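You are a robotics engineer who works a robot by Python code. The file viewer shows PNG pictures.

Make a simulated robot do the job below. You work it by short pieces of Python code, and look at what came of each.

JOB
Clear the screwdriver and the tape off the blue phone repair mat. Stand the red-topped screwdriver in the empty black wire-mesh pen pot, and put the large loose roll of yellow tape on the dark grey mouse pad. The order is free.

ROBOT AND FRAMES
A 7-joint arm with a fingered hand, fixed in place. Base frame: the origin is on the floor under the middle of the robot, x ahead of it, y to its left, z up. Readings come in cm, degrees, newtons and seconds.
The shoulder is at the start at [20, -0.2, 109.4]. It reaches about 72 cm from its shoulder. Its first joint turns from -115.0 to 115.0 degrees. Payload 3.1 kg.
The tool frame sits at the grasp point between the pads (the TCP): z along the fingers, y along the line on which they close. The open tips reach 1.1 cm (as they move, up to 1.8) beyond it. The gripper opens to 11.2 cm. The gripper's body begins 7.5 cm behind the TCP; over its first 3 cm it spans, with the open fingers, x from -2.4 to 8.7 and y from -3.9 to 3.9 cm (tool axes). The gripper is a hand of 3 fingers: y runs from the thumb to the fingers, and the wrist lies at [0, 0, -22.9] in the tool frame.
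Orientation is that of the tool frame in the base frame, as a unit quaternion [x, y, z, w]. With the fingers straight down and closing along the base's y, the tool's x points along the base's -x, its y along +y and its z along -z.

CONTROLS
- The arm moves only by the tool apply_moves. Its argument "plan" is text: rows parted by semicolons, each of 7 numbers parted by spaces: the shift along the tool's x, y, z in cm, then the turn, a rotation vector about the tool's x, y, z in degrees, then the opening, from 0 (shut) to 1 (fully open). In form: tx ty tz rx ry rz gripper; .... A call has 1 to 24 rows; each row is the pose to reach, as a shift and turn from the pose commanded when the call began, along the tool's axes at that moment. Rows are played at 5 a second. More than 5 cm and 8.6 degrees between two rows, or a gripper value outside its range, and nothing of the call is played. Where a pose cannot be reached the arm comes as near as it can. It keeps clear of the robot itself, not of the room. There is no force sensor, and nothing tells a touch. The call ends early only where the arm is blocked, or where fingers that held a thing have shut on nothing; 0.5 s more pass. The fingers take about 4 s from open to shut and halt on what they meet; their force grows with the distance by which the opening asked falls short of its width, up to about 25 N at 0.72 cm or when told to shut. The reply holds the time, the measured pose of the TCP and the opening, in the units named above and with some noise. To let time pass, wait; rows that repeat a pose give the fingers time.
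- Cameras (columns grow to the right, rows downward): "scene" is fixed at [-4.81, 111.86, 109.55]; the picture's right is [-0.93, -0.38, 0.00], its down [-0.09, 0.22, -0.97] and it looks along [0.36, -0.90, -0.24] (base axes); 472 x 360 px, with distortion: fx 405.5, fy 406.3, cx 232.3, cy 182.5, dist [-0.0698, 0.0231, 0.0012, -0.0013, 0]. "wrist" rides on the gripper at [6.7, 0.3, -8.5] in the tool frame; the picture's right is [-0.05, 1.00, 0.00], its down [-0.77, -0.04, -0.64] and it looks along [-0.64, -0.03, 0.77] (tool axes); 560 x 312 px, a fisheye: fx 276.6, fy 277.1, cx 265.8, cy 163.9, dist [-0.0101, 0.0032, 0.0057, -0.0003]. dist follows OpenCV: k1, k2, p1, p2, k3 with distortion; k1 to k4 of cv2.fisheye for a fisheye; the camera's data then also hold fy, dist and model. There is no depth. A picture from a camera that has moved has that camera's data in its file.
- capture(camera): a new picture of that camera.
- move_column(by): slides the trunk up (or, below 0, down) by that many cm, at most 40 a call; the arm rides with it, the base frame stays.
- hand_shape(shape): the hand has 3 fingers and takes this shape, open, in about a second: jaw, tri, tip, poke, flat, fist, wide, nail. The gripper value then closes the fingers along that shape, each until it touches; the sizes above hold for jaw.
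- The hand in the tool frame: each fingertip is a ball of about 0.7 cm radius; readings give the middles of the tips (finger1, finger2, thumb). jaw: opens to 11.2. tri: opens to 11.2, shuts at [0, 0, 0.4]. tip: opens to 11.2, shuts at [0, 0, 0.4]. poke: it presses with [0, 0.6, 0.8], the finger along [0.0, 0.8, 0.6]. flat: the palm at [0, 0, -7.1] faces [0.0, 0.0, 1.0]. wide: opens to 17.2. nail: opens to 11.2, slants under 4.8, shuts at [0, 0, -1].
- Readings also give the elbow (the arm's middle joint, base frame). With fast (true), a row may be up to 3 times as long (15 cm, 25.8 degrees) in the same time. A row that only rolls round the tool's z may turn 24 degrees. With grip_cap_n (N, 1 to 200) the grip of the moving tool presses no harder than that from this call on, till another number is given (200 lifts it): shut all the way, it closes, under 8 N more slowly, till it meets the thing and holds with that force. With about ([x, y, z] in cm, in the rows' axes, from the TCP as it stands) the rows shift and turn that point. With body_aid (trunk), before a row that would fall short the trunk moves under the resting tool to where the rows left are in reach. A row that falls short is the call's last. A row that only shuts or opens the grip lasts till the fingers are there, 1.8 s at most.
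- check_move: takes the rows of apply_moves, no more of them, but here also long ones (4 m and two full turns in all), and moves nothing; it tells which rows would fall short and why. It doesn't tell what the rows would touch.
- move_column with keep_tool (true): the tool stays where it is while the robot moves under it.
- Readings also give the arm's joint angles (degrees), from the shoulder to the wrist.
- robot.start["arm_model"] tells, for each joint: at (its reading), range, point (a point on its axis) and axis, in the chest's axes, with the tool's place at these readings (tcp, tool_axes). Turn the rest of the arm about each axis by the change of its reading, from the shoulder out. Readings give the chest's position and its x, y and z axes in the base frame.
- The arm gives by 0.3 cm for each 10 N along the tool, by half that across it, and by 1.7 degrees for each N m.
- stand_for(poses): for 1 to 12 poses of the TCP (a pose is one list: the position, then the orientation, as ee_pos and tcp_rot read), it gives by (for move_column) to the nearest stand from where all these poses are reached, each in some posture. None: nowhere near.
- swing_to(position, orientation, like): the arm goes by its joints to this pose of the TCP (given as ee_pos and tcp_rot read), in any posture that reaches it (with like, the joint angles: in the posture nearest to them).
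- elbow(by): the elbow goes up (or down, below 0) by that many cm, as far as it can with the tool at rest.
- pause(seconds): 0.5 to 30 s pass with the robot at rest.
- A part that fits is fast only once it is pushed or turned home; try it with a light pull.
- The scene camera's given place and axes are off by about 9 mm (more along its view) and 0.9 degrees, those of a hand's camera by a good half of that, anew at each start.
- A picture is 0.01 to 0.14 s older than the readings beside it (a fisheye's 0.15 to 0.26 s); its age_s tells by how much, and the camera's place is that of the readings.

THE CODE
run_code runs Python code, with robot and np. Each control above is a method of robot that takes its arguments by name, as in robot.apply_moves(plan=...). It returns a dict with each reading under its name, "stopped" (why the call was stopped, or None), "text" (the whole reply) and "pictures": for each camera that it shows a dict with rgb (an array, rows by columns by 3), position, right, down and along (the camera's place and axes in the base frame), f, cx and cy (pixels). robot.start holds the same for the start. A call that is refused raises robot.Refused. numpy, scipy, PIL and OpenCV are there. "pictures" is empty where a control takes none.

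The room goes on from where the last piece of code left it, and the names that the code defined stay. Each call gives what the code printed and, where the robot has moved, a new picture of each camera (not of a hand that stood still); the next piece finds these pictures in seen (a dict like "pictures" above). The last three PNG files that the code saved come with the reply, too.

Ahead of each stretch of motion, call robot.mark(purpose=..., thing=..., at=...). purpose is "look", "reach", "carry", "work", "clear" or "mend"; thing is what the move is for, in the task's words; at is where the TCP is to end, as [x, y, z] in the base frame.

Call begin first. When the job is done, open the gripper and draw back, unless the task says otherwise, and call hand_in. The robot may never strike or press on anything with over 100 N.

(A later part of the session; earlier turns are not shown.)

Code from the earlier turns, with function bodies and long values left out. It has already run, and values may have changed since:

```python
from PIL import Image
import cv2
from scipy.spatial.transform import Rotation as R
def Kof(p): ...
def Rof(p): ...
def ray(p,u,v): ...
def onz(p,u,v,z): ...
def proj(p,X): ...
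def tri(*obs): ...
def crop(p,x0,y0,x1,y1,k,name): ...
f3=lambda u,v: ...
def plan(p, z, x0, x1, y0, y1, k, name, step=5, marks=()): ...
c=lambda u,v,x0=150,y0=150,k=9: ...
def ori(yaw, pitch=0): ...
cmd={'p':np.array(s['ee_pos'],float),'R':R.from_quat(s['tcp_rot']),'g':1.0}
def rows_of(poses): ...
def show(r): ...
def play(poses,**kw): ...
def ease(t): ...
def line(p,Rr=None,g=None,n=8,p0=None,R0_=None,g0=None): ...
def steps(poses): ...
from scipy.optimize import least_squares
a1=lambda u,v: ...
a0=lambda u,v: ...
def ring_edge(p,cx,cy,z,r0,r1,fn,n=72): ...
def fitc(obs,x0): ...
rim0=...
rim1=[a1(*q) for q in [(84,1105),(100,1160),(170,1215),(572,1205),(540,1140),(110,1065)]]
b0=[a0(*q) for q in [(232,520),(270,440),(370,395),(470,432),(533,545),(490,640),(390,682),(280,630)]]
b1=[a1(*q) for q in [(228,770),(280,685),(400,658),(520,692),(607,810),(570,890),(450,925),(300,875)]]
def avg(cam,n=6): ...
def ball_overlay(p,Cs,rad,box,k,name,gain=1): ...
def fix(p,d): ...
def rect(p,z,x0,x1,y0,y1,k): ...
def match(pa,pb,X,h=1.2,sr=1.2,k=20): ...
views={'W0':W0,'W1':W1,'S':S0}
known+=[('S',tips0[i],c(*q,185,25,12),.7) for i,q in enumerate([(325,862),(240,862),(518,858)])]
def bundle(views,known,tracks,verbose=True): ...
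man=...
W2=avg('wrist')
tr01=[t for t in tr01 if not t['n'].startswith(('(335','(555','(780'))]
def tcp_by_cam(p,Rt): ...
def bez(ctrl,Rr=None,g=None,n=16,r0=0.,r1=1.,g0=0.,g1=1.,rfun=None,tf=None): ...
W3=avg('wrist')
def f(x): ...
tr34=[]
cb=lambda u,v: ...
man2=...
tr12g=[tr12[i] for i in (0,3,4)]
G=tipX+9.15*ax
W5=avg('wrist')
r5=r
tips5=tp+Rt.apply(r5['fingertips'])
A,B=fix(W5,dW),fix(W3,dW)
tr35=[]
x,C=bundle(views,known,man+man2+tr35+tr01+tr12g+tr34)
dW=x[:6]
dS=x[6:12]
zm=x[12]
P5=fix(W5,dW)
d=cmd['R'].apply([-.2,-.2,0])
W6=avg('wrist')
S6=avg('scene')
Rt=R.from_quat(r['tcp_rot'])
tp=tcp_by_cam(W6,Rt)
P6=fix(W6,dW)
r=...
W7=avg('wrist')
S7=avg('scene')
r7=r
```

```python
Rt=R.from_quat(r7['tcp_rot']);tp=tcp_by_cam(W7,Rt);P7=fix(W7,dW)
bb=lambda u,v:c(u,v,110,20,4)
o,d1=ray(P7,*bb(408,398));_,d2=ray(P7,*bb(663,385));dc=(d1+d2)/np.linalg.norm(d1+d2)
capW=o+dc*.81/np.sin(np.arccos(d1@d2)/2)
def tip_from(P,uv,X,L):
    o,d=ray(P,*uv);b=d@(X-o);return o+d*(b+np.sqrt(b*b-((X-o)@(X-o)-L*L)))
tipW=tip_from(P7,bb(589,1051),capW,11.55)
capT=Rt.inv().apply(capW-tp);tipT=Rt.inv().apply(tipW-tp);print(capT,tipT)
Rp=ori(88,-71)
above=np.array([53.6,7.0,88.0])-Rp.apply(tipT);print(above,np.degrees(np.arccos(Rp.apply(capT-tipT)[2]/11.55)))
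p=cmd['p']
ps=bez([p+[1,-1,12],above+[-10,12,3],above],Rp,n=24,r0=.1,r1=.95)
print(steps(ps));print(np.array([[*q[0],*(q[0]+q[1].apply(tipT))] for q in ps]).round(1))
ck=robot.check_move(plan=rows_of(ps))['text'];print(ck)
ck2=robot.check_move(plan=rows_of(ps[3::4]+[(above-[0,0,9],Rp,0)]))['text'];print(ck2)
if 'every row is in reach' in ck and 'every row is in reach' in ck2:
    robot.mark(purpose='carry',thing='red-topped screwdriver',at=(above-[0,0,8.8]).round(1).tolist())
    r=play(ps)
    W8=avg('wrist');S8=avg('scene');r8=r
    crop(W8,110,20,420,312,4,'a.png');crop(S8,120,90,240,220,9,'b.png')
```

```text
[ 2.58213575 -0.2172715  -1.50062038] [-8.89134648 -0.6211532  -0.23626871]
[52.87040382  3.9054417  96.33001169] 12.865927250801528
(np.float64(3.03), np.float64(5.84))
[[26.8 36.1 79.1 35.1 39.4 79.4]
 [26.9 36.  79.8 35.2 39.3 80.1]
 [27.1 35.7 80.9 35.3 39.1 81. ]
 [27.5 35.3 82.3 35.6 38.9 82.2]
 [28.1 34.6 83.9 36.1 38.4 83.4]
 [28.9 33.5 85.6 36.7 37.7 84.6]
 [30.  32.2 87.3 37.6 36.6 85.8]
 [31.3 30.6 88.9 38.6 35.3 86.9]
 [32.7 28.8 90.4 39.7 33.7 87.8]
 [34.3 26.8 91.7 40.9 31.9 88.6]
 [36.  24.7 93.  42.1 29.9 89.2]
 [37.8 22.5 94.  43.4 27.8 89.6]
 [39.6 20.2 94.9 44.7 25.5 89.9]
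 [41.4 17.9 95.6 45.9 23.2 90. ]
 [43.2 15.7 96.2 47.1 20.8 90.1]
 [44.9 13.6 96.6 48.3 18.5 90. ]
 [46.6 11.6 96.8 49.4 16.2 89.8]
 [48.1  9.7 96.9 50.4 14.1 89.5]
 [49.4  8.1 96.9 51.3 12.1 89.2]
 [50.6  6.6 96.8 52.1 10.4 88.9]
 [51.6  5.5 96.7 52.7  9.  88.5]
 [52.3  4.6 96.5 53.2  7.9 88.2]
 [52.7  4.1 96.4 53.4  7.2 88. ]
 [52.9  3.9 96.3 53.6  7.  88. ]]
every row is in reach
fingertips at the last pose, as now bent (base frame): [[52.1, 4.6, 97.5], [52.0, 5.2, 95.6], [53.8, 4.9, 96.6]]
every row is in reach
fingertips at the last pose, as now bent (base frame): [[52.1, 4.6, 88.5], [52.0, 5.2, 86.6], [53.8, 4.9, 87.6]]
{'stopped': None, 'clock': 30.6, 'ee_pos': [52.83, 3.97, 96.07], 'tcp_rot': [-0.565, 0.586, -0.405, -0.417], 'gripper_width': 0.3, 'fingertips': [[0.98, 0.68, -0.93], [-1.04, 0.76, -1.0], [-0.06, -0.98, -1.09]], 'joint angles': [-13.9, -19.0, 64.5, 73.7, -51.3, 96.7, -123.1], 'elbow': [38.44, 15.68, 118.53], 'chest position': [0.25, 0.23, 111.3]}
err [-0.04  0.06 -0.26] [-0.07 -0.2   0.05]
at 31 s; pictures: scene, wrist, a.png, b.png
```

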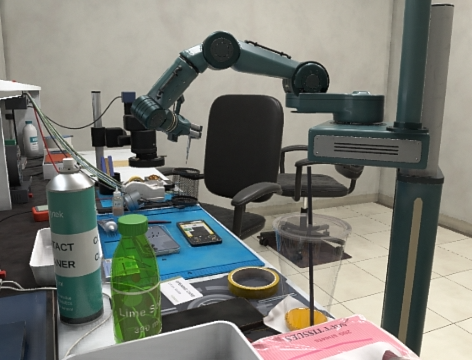

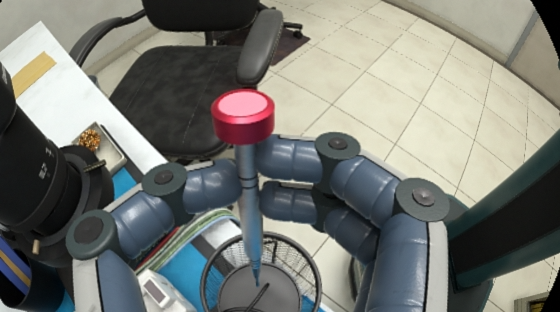

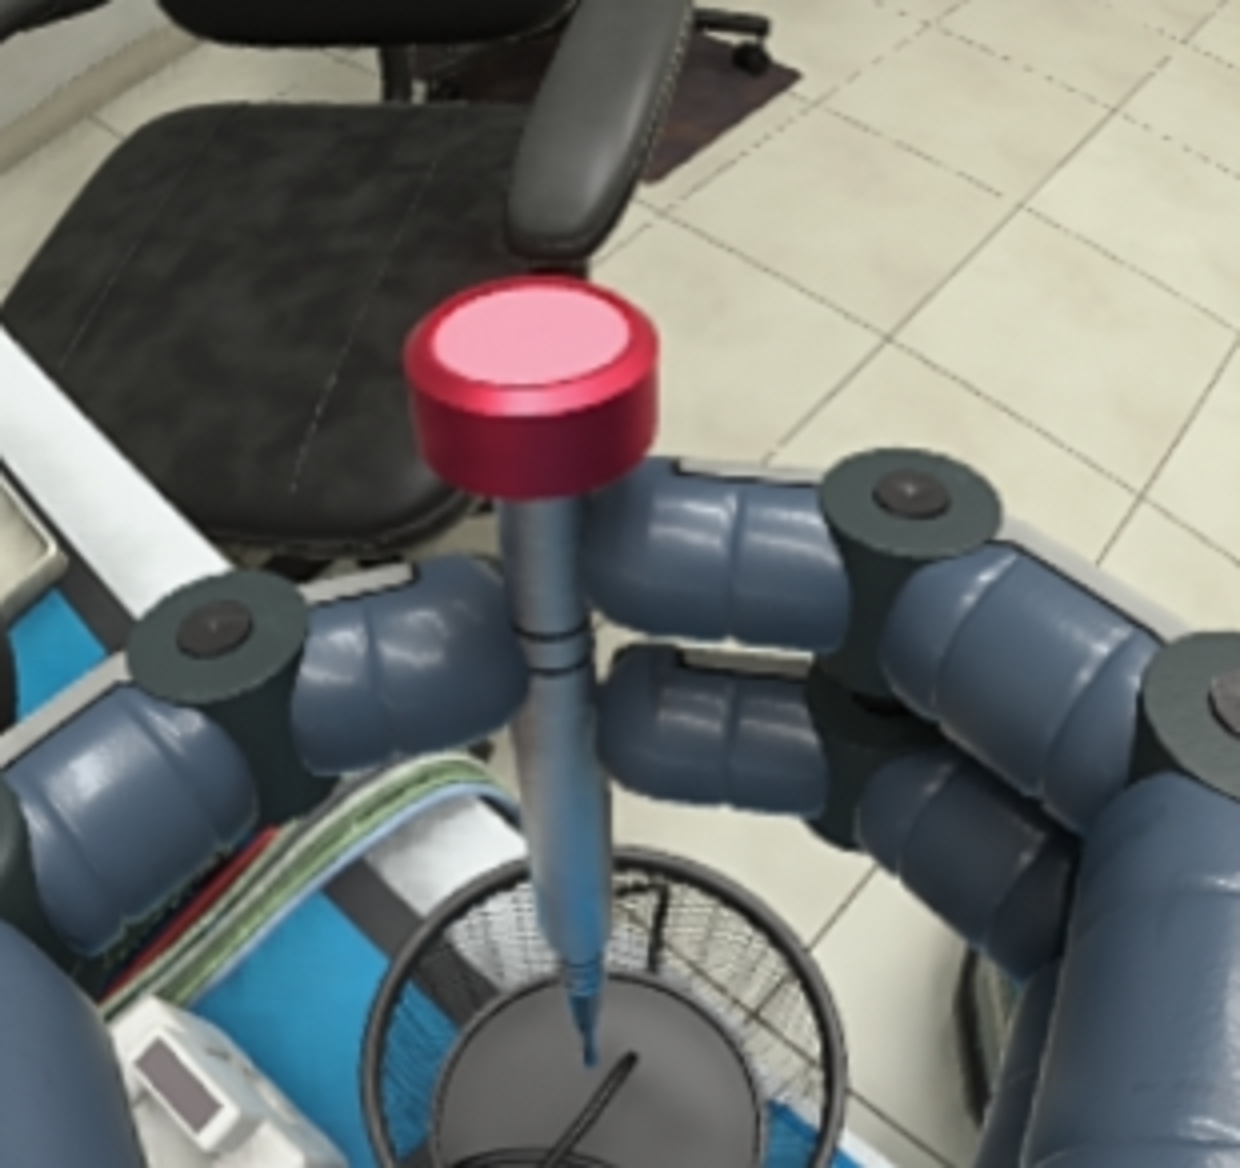

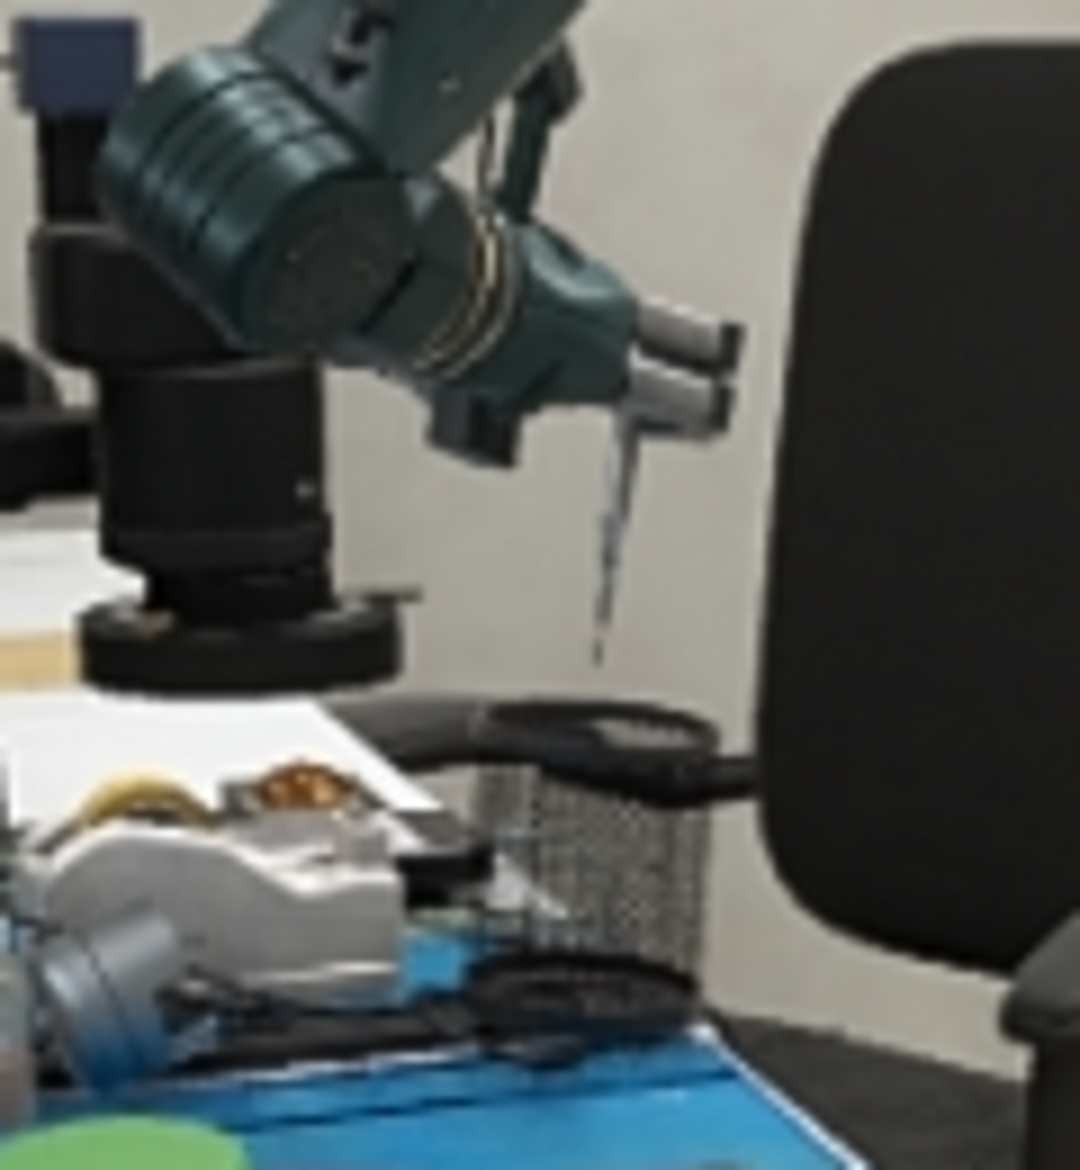

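```python
Rt=R.from_quat(r8['tcp_rot']);tp=tcp_by_cam(W8,Rt);P8=fix(W8,dW);Sc=fix(S8,dS);print(tp)
rim8=[bb(*q) for q in [(360,1080),(378,990),(430,912),(500,866),(640,846),(740,872),(815,955),(848,1070),(838,1150),(372,1150)]]
sb=lambda u,v:c(u,v,120,90,9)
def fit3(obs,x0):
    def f(x):
        n=np.array([x[4],x[5],1]);n/=np.linalg.norm(n);e1_=np.cross(n,[1,0,0]);e1_/=np.linalg.norm(e1_);e2_=np.cross(n,e1_)
        a=np.linspace(0,2*np.pi,1500);Q=x[:3]+x[3]*(np.outer(np.cos(a),e1_)+np.outer(np.sin(a),e2_));Q=np.r_[Q,Q-n*x[6]];o=[]
        for p,e in obs:
            h=cv2.convexHull((proj(p,Q)*100).astype(np.float32))
            o+=[cv2.pointPolygonTest(h,(u*100,v*100),True)/100 for u,v in e]
        return np.array(o+[(x[6]-.5)/.3])
    o=least_squares(f,x0,jac='3-point',diff_step=None if 0 else 1e-3);return o.x.round(3),np.std(o.fun).round(2)
rim1b=rim1+[a1(300,1037),a1(450,1080)]
print('rim',fit3([(C['W0'],rim0),(C['W1'],rim1b),(P8,rim8),(Sc,[sb(719,740),sb(590,700),sb(690,712),sb(510,704)])],[53.3,6.85,85.8,4.1,-.03,-.03,.5]))
b8=[bb(*q) for q in [(428,1130),(450,1050),(510,988),(640,972),(720,1020),(768,1130)]]
print('base',fit3([(C['W0'],b0),(C['W1'],b1),(P8,b8),(Sc,[sb(698,992),sb(580,952),sb(465,985)])],[53.8,7.2,76.8,4.1,-.03,-.03,.5]))
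print('tip',tri((P8,*bb(590,1066)),(Sc,*sb(597,667))))
o,d1=ray(P8,*bb(406,386));_,d2=ray(P8,*bb(659,374));dc=(d1+d2)/np.linalg.norm(d1+d2)
capW=o+dc*.81/np.sin(np.arccos(d1@d2)/2);tipW=tip_from(P8,bb(590,1066),capW,11.55);print(capW,tipW)
for n,q in dict(knuckle=[-1.95,3.2,-1.2],knuckle2=[-1.95,4.6,-3.5],palm=[-2.4,0,-7.1],box=[-4.6,0,-8.0]).items(): print(n,(tp+Rt.apply(q)).round(2),((proj(Sc,tp+Rt.apply(q))-[120,90]+.5)*9).round())
```

```text
[52.80197763  3.87900633 96.18059345]
rim (array([ 5.3326e+01,  6.8800e+00,  8.5808e+01,  4.0330e+00, -7.0000e-02,
       -4.3000e-02,  5.1000e-01]), np.float64(0.94))
base (array([ 5.4003e+01,  7.2210e+00,  7.7060e+01,  4.0200e+00, -3.4000e-02,
       -9.9000e-02,  4.6200e-01]), np.float64(0.71))
tip (array([53.45,  7.1 , 87.59]), [0.1, 0.1])
[53.03435028  4.35476929 99.12027481] [53.51574081  7.19424967 87.93510095]
knuckle [49.67  5.75 94.71] [[714. 450.]]
knuckle2 [48.34  7.98 95.46] [[720. 437.]]
palm [53.06 11.37 96.21] [[534. 417.]]
box [53.12 12.93 94.43] [[508. 481.]]
at 31 s; pictures: none, as the robot has not moved
```

```python
tg=cmd['p']+[.3,.15,-8.55]
robot.mark(purpose='carry',thing='red-topped screwdriver',at=tg.round(1).tolist())
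r=play(line(tg,n=9))
W9=avg('wrist');S9=avg('scene');r9=r
print(tcp_by_cam(W9,R.from_quat(r['tcp_rot'])))
crop(W9,60,20,470,312,3,'a.png');crop(S9,130,120,230,220,10,'b.png')
```

```text
{'stopped': None, 'clock': 33.3, 'ee_pos': [53.11, 4.0, 87.71], 'tcp_rot': [-0.564, 0.587, -0.404, -0.417], 'gripper_width': 0.3, 'fingertips': [[0.98, 0.68, -0.93], [-1.04, 0.76, -1.0], [-0.06, -0.98, -1.09]], 'joint angles': [-16.9, -15.0, 82.4, 59.6, -51.8, 93.8, -120.5], 'elbow': [39.5, 16.55, 111.2], 'chest position': [0.25, 0.24, 111.3]}
err [-0.06 -0.06 -0.07] [-0.   -0.22 -0.13]
[53.06827872  4.14902792 87.64393611]
at 33 s; pictures: scene, wrist, a.png, b.png
```

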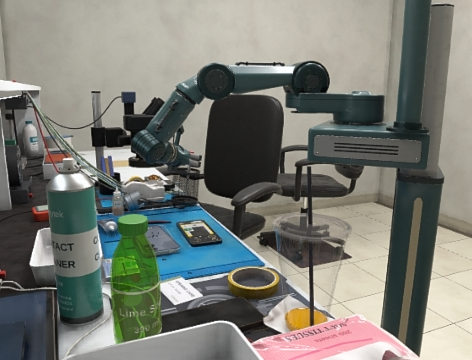

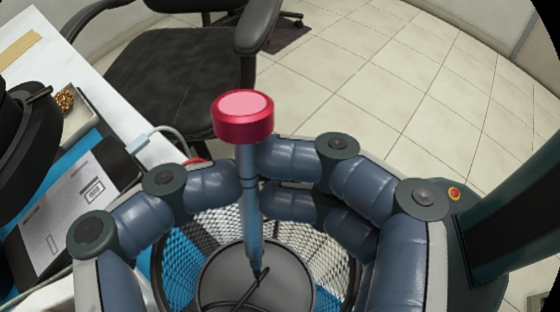

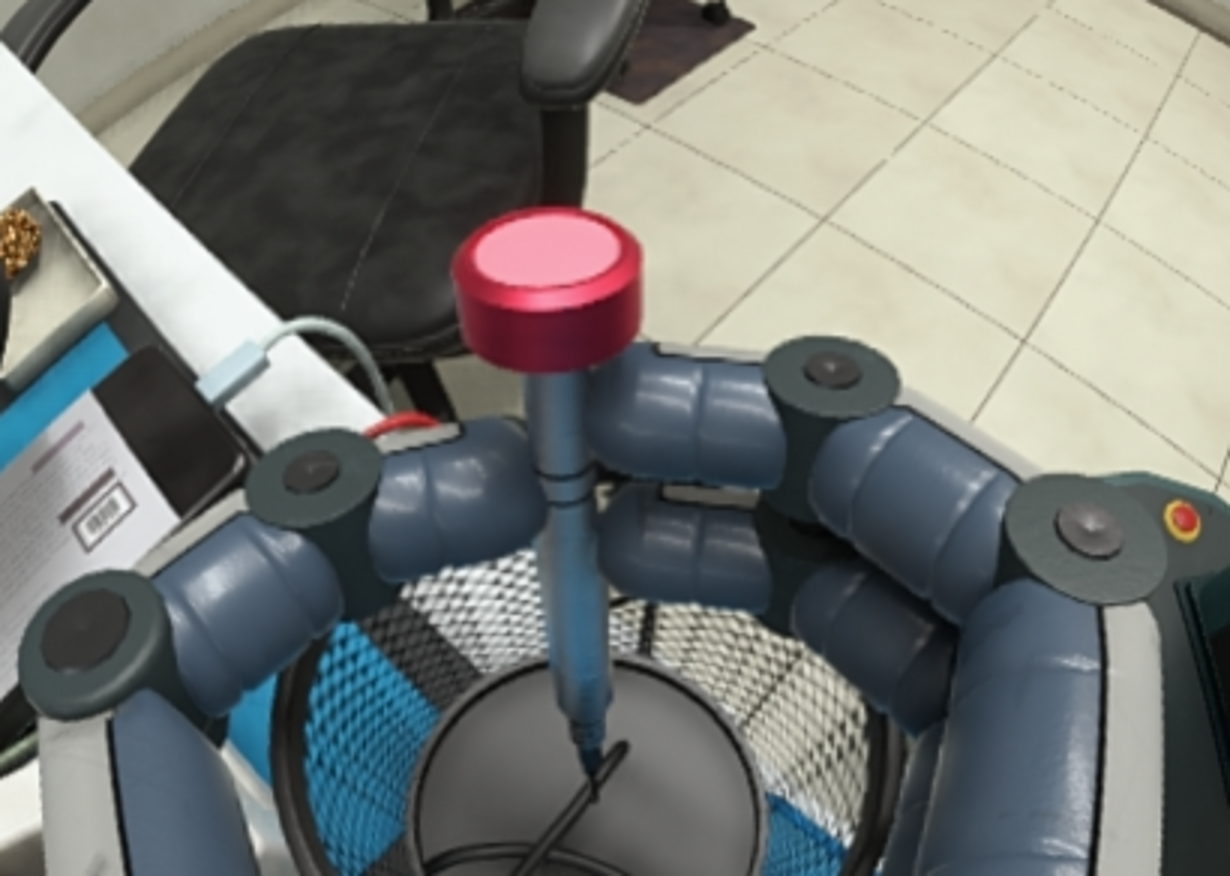

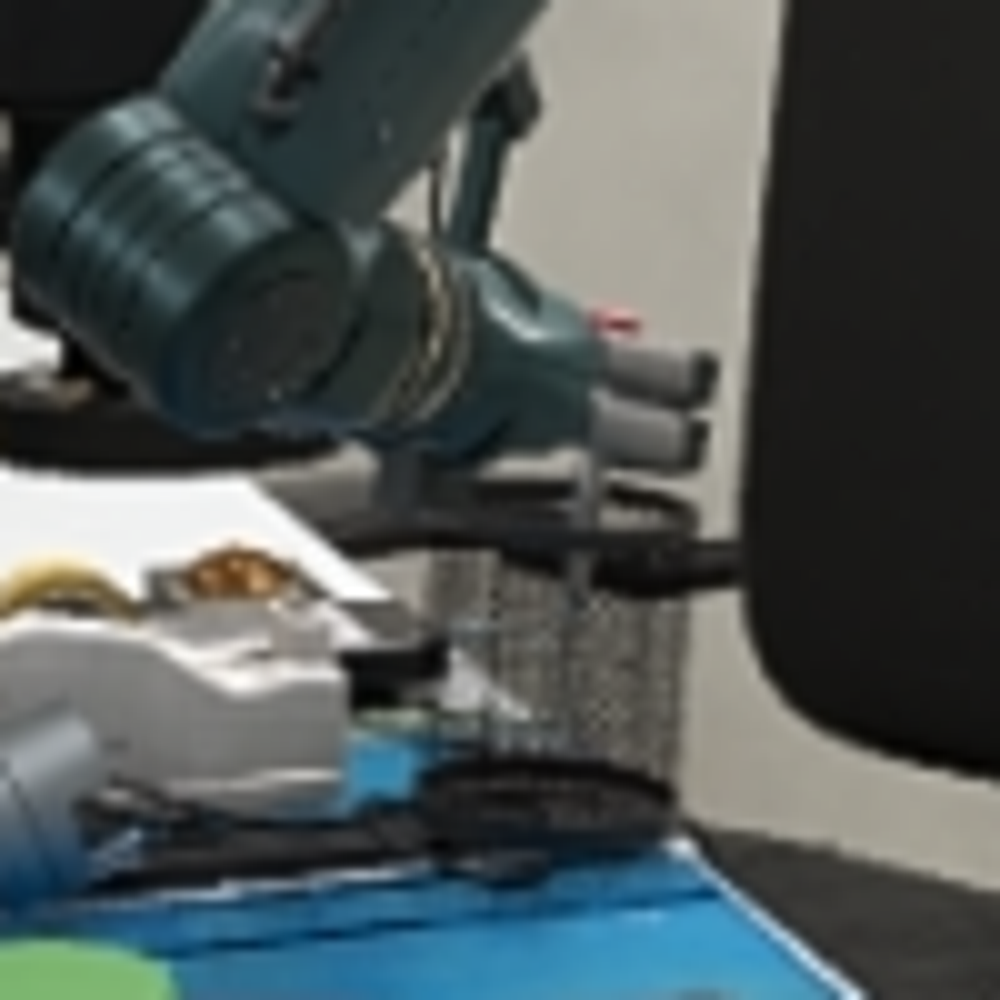

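```python
robot.mark(purpose='clear',thing='red-topped screwdriver',at=cmd['p'].round(1).tolist())
r=play([(cmd['p'],cmd['R'],.3)])
W10=avg('wrist');S10=avg('scene')
crop(W10,60,20,470,312,3,'a.png');crop(S10,130,120,230,220,10,'b.png')
```

```text
{'stopped': None, 'clock': 34.9, 'ee_pos': [53.1, 4.0, 87.72], 'tcp_rot': [-0.565, 0.586, -0.405, -0.416], 'gripper_width': 3.13, 'fingertips': [[0.97, 2.39, -0.91], [-0.92, 2.37, -0.91], [0.01, -2.44, -0.98]], 'joint angles': [-16.9, -15.0, 82.4, 59.6, -51.8, 93.8, -120.5], 'elbow': [39.5, 16.55, 111.2], 'chest position': [0.25, 0.24, 111.3]}
err [-0.07 -0.06 -0.06] [-0.   -0.26  0.1 ]
at 35 s; pictures: scene, wrist, a.png, b.png
```

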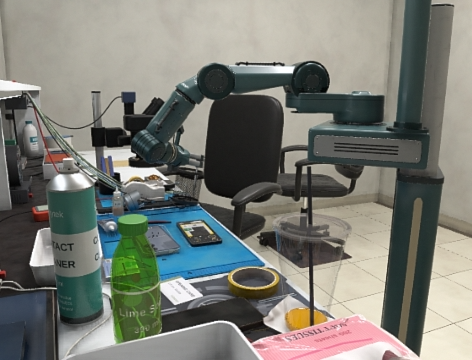

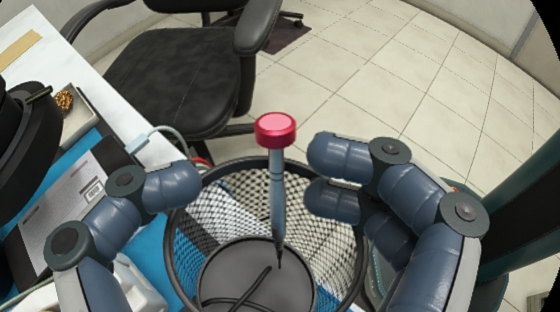

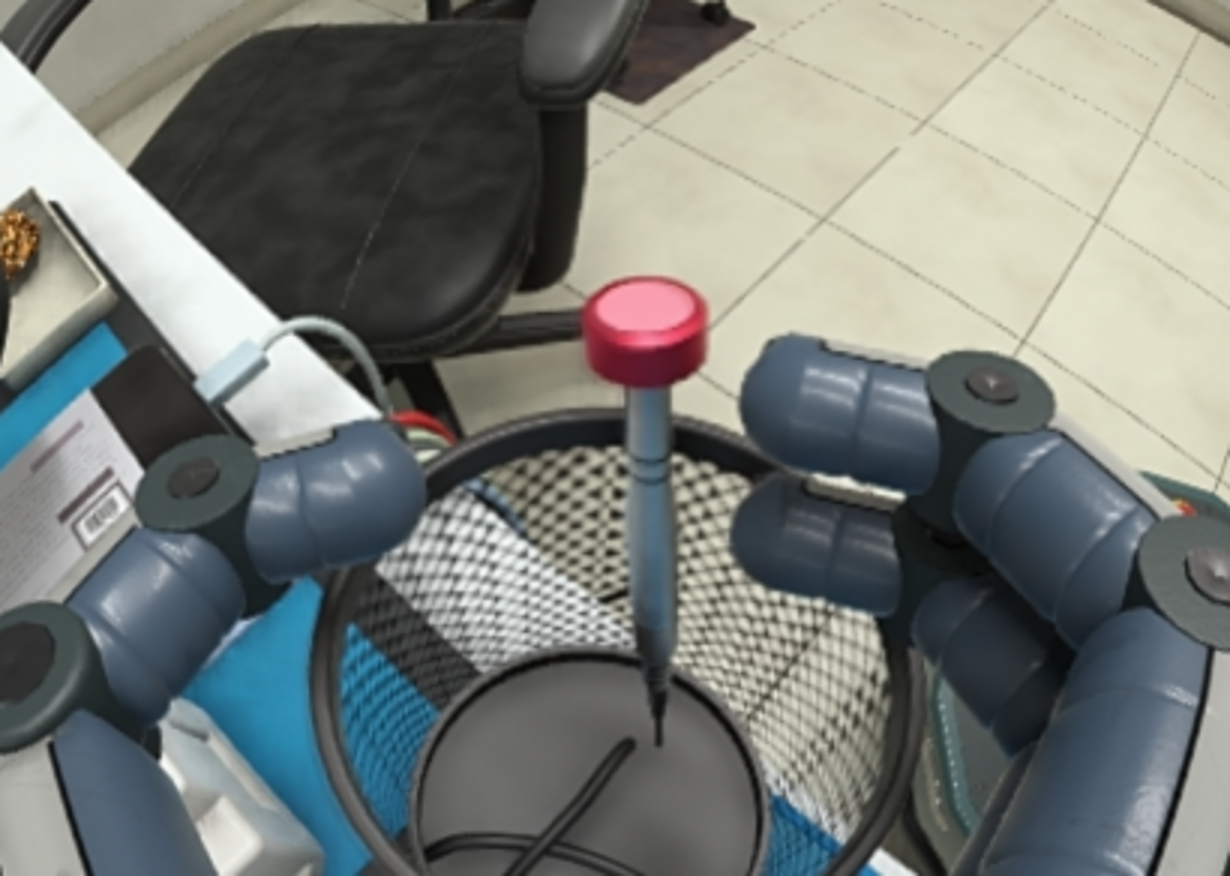

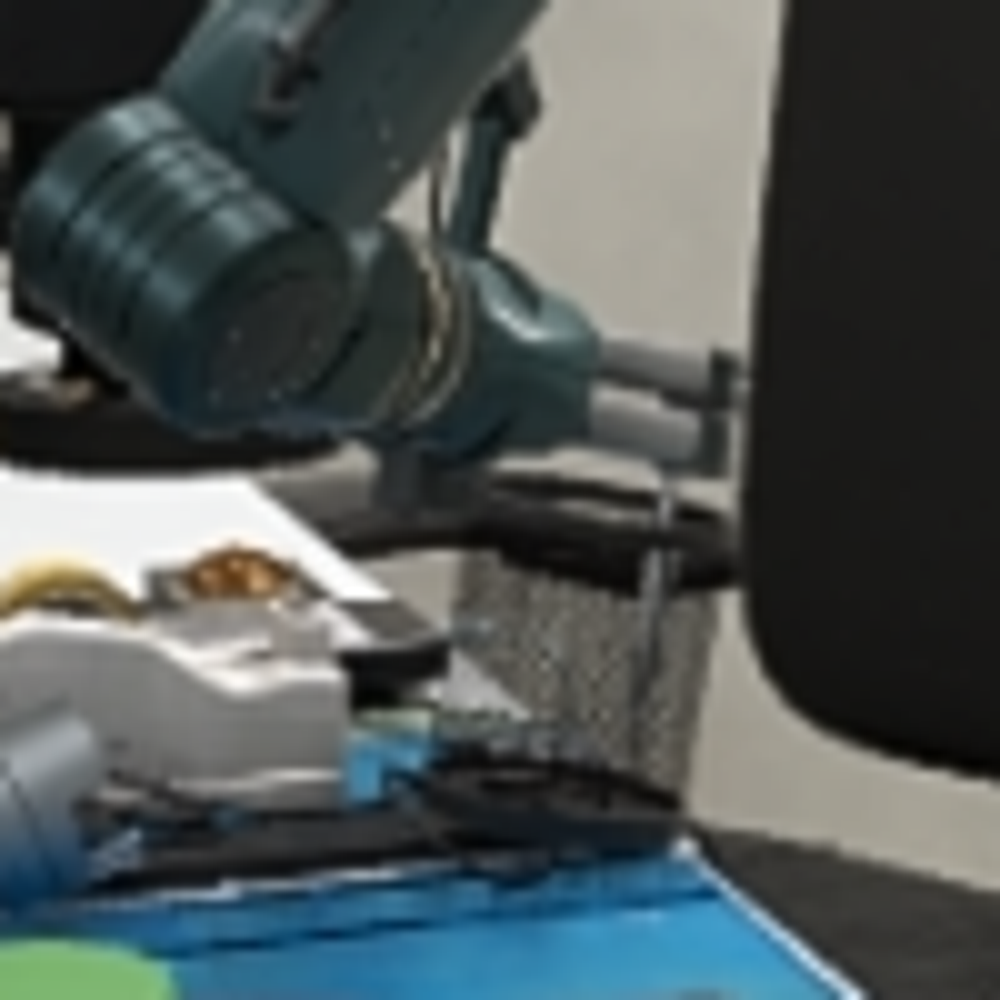

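```python
W11=avg('wrist',8);S11=avg('scene',8)
print(np.abs(W11['rgb'].astype(int)-W10['rgb'])[100:,150:380].mean(),np.abs(W9['rgb'].astype(int)-W10['rgb'])[100:,150:380].mean())
def gam(p,g=.6):
    q=dict(p);q['rgb']=(255*(p['rgb']/255.)**g).astype(np.uint8);return q
crop(gam(W11),130,100,400,312,5,'a.png')
ims=[np.array(Image.fromarray(gam(p)['rgb'][150:215,160:212]).resize((52*13,65*13),Image.BICUBIC)) for p in (S9,S11)]
Image.fromarray(np.hstack(ims)).save('b.png')
crop(gam(W2),110,200,360,312,5,'c.png')
```

```text
1.9578821438337435 36.05456658463221
at 35 s; pictures: a.png, b.png, c.png
```

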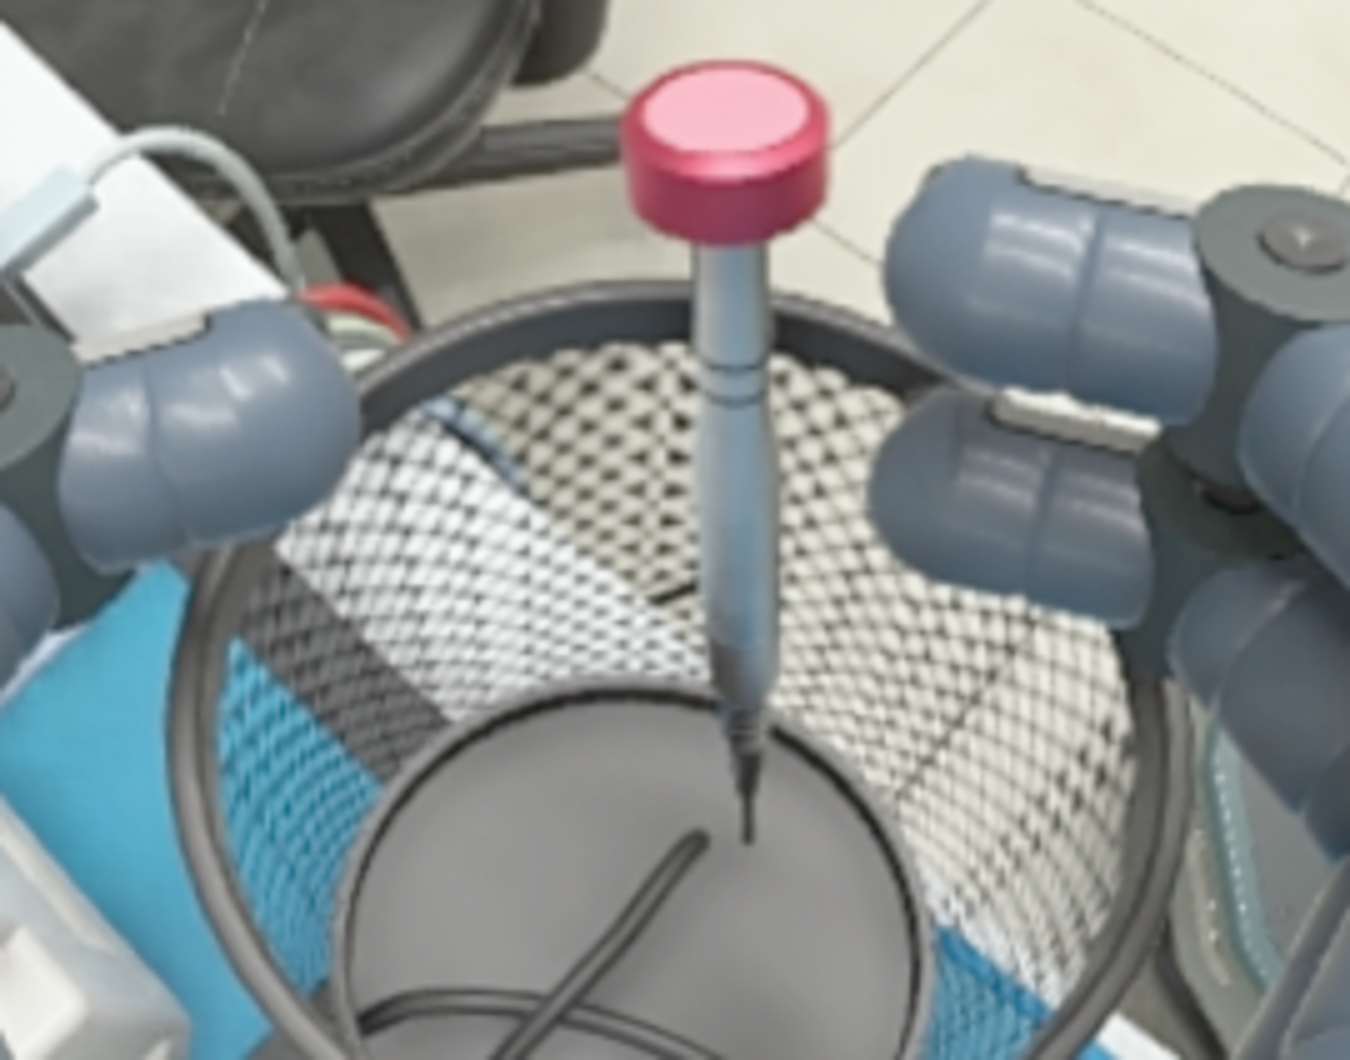

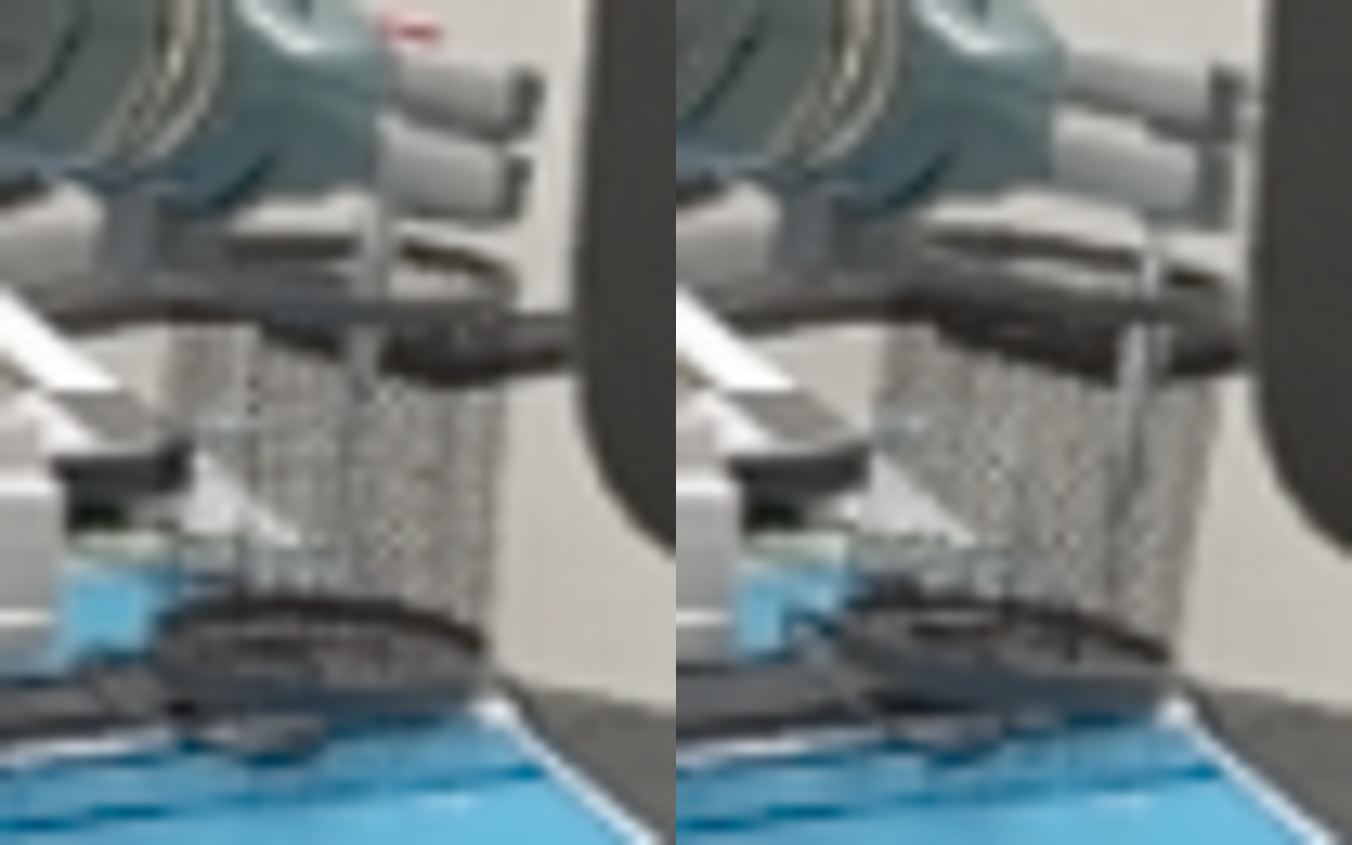

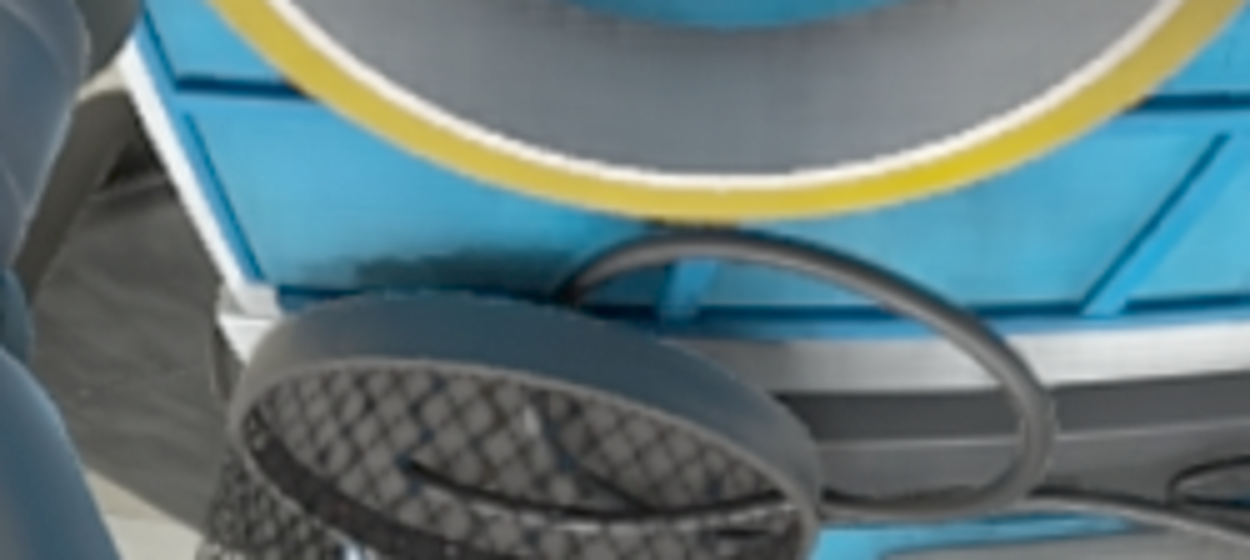

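```python
P11=fix(W11,dW);Sc=fix(S11,dS);Rt=R.from_quat(r['tcp_rot']);tp=tcp_by_cam(W11,Rt)
a5=lambda u,v:c(u,v,130,100,5)
rim11=[a5(*q) for q in [(165,740),(178,610),(420,335),(520,295),(650,278),(800,298),(880,330),(1192,750),(1175,880),(1100,1025),(290,1050),(195,880)]]
b11=[a5(*q) for q in [(330,950),(370,815),(460,722),(560,682),(640,676),(800,722),(895,810),(938,930),(930,1030)]]
def potpts(x,h,rad,th=.5):
    n=np.array([x[3],x[4],1]);n/=np.linalg.norm(n);e=np.cross(n,[1,0,0]);e/=np.linalg.norm(e);f_=np.cross(n,e)
    a=np.linspace(0,2*np.pi,720);Q=x[:3]+h*n+rad*(np.outer(np.cos(a),e)+np.outer(np.sin(a),f_));return np.r_[Q,Q-th*n]
def hres(p,Q,e):
    h=cv2.convexHull((proj(p,Q)*100).astype(np.float32));return [cv2.pointPolygonTest(h,(u*100,v*100),True)/100 for u,v in e]
s13=lambda u,v:c(u-676,v,160,150,13)
fn=lambda x:np.array(hres(P11,potpts(x,0,4.03),rim11)+hres(P11,potpts(x,-8.8,4.02),b11)+hres(Sc,potpts(x,0,4.03),[s13(1230,298),s13(1000,228),s13(1120,247)]))
o=least_squares(fn,[53,6,85.8,-.1,-.1],jac='3-point',diff_step=1e-3);print(o.x.round(3),np.std(o.fun),'tilt',np.degrees(np.arctan(np.hypot(*o.x[3:]))))
potx=o.x
Q=potpts(potx,0,4.03)[:720:30];print(np.c_[Q,Rt.inv().apply(Q-tp)].round(2))
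B=potpts(potx,-10,4.03)[:720:30];print('bottom',B[np.argmin(B[:,2])].round(2),B[np.argmax(B[:,2])].round(2),B.mean(0).round(2))
plan(C['W0'],75.0,44,64,-4,16,50,'a.png',step=2,marks=[b[:2] for b in B])
plan(gam(P11),75.0,44,64,-4,16,50,'b.png',step=2,marks=[b[:2] for b in B])
o_,d1=ray(P11,*a5(622,160));_,d2=ray(P11,*a5(831,152));dc=(d1+d2)/np.linalg.norm(d1+d2)
capW=o_+dc*.81/np.sin(np.arccos(d1@d2)/2);tipW=tip_from(P11,a5(748,843),capW,11.55);print(capW,tipW,Rt.inv().apply(capW-tp))
```

```text
[52.927  6.339 85.695 -0.116 -0.113] 0.6655249163258208 tilt 9.212416199199872
[[52.93 10.34 86.15 -3.44  0.38 -5.36]
 [51.89 10.22 86.01 -3.51  1.42 -5.17]
 [50.92  9.83 85.86 -3.52  2.37 -4.72]
 [50.09  9.2  85.69 -3.46  3.18 -4.05]
 [49.46  8.38 85.52 -3.34  3.79 -3.2 ]
 [49.06  7.42 85.37 -3.16  4.16 -2.22]
 [48.92  6.38 85.23 -2.95  4.26 -1.2 ]
 [49.06  5.34 85.13 -2.71  4.08 -0.19]
 [49.47  4.37 85.07 -2.46  3.65  0.74]
 [50.11  3.53 85.05 -2.22  2.98  1.52]
 [50.94  2.89 85.07 -2.    2.13  2.1 ]
 [51.91  2.48 85.14 -1.82  1.15  2.43]
 [52.94  2.33 85.25 -1.68  0.1   2.5 ]
 [53.98  2.46 85.38 -1.61 -0.93  2.31]
 [54.95  2.85 85.54 -1.61 -1.88  1.86]
 [55.77  3.49 85.7  -1.67 -2.69  1.18]
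 [56.41  4.31 85.87 -1.79 -3.29  0.33]
 [56.8   5.28 86.03 -1.96 -3.66 -0.65]
 [56.93  6.31 86.16 -2.18 -3.75 -1.67]
 [56.79  7.35 86.26 -2.42 -3.57 -2.68]
 [56.38  8.32 86.32 -2.67 -3.14 -3.61]
 [55.74  9.16 86.34 -2.91 -2.46 -4.38]
 [54.9   9.8  86.32 -3.13 -1.61 -4.96]
 [53.93 10.2  86.25 -3.31 -0.63 -5.29]]
bottom [51.25  4.65 75.18] [56.89 10.27 76.47] [54.08  7.46 75.82]
[52.37047437  2.71346201 87.45662376] [52.37335139  5.90775468 76.35711989] [0.29138433 0.67968481 1.44302483]
at 35 s; pictures: a.png, b.png
```

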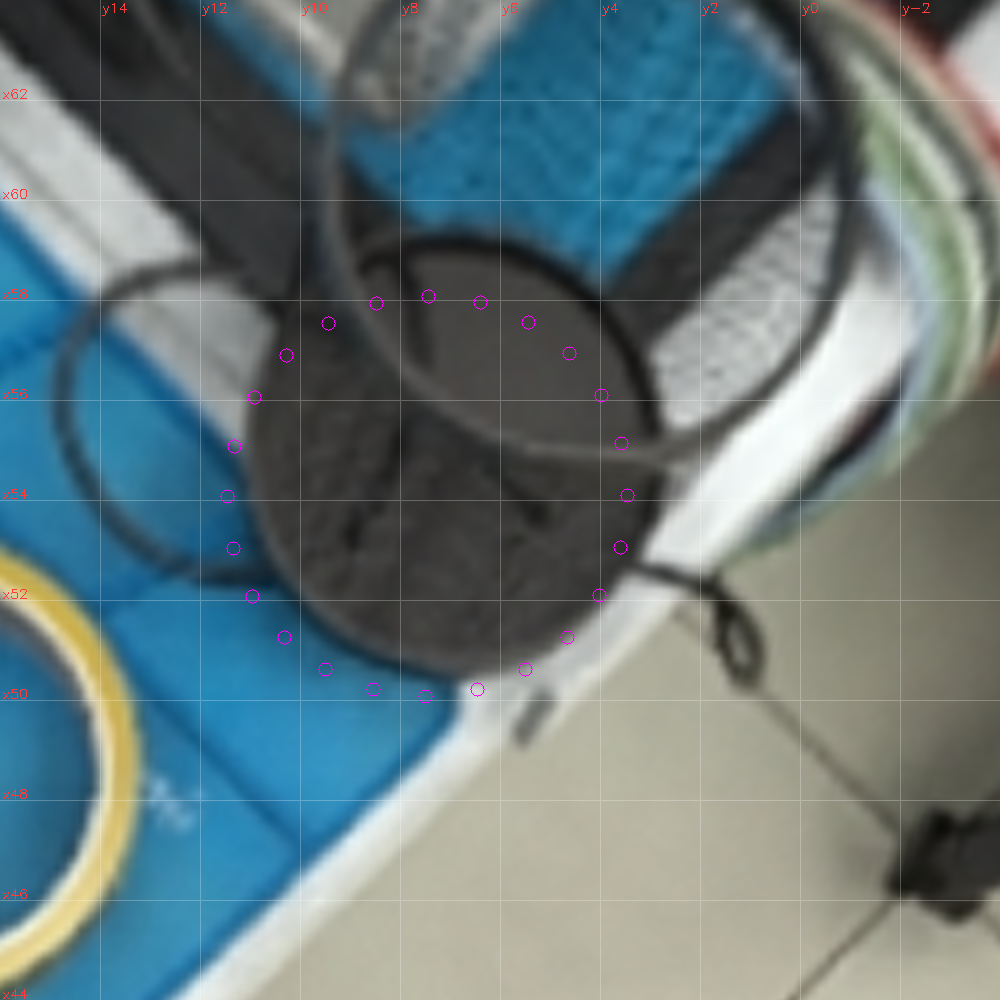

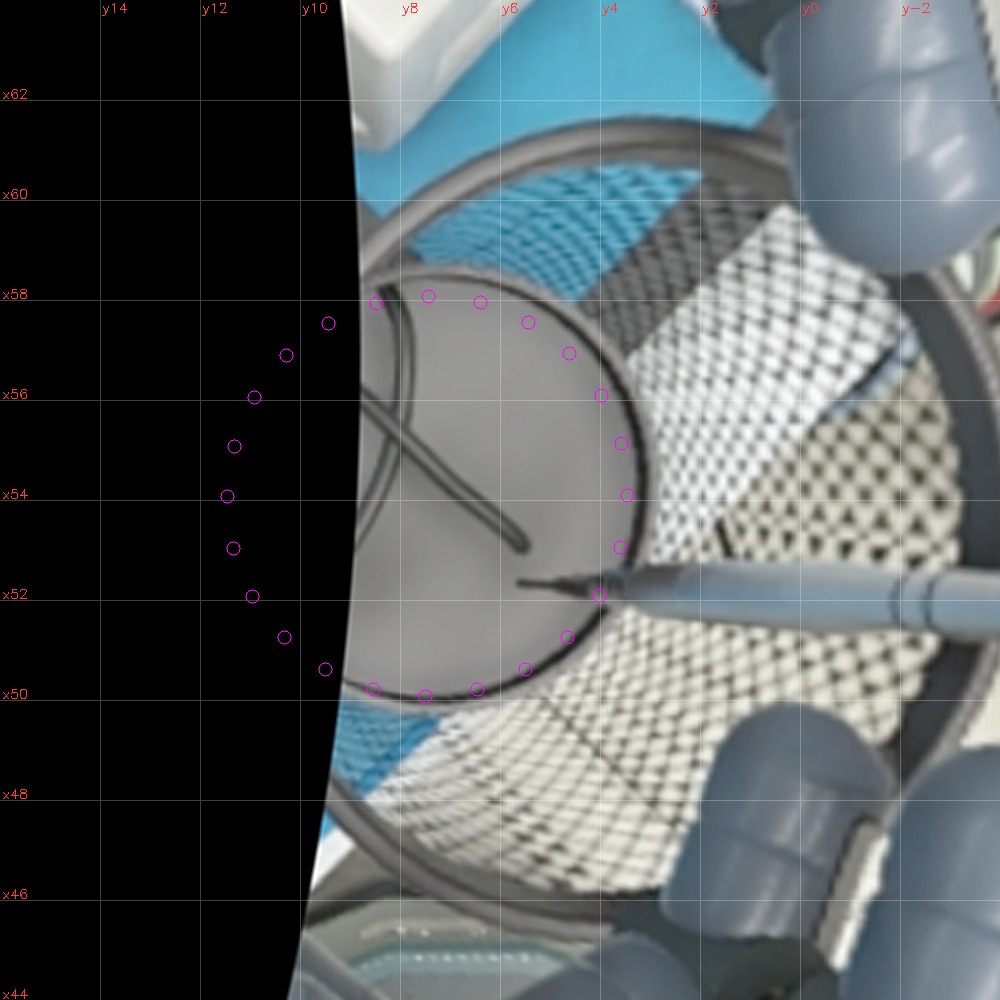

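```python
p=cmd['p'];end=np.array([50.5,12,100.])
ps=bez([p+[0,1.5,6],end],g=1.,n=13,g0=.3);print(steps(ps))
ck=robot.check_move(plan=rows_of(ps))['text'];print(ck)
if 'every row is in reach' in ck:
    robot.mark(purpose='clear',thing='red-topped screwdriver',at=end.tolist())
    r=play(ps)
    W12=avg('wrist');S12=avg('scene')
    crop(W12,130,100,400,312,4,'a.png');crop(S12,140,140,310,320,6,'b.png')
    print(((proj(fix(W12,dW),[capW,tipW])-[130,100]+.5)*4).round())
```

```text
(np.float64(1.73), np.float64(0.0))
every row is in reach
fingertips at the last pose, as now bent (base frame): [[48.0, 12.6, 101.1], [48.0, 13.3, 99.2], [52.9, 12.9, 100.2]]
{'stopped': None, 'clock': 38.1, 'ee_pos': [50.42, 12.07, 99.97], 'tcp_rot': [-0.565, 0.586, -0.405, -0.416], 'gripper_width': 11.21, 'fingertips': [[0.99, 6.28, 0.49], [-0.99, 6.36, 0.59], [-0.02, -6.28, 0.36]], 'joint angles': [-22.9, -18.1, 63.5, 64.6, -46.4, 107.7, -126.8], 'elbow': [36.02, 20.29, 118.79], 'chest position': [0.23, 0.28, 111.3]}
err [-0.08  0.07 -0.03] [-0.   -0.26  0.1 ]
[[441. 196.]
 [486. 494.]]
at 38 s; pictures: scene, wrist, a.png, b.png
```

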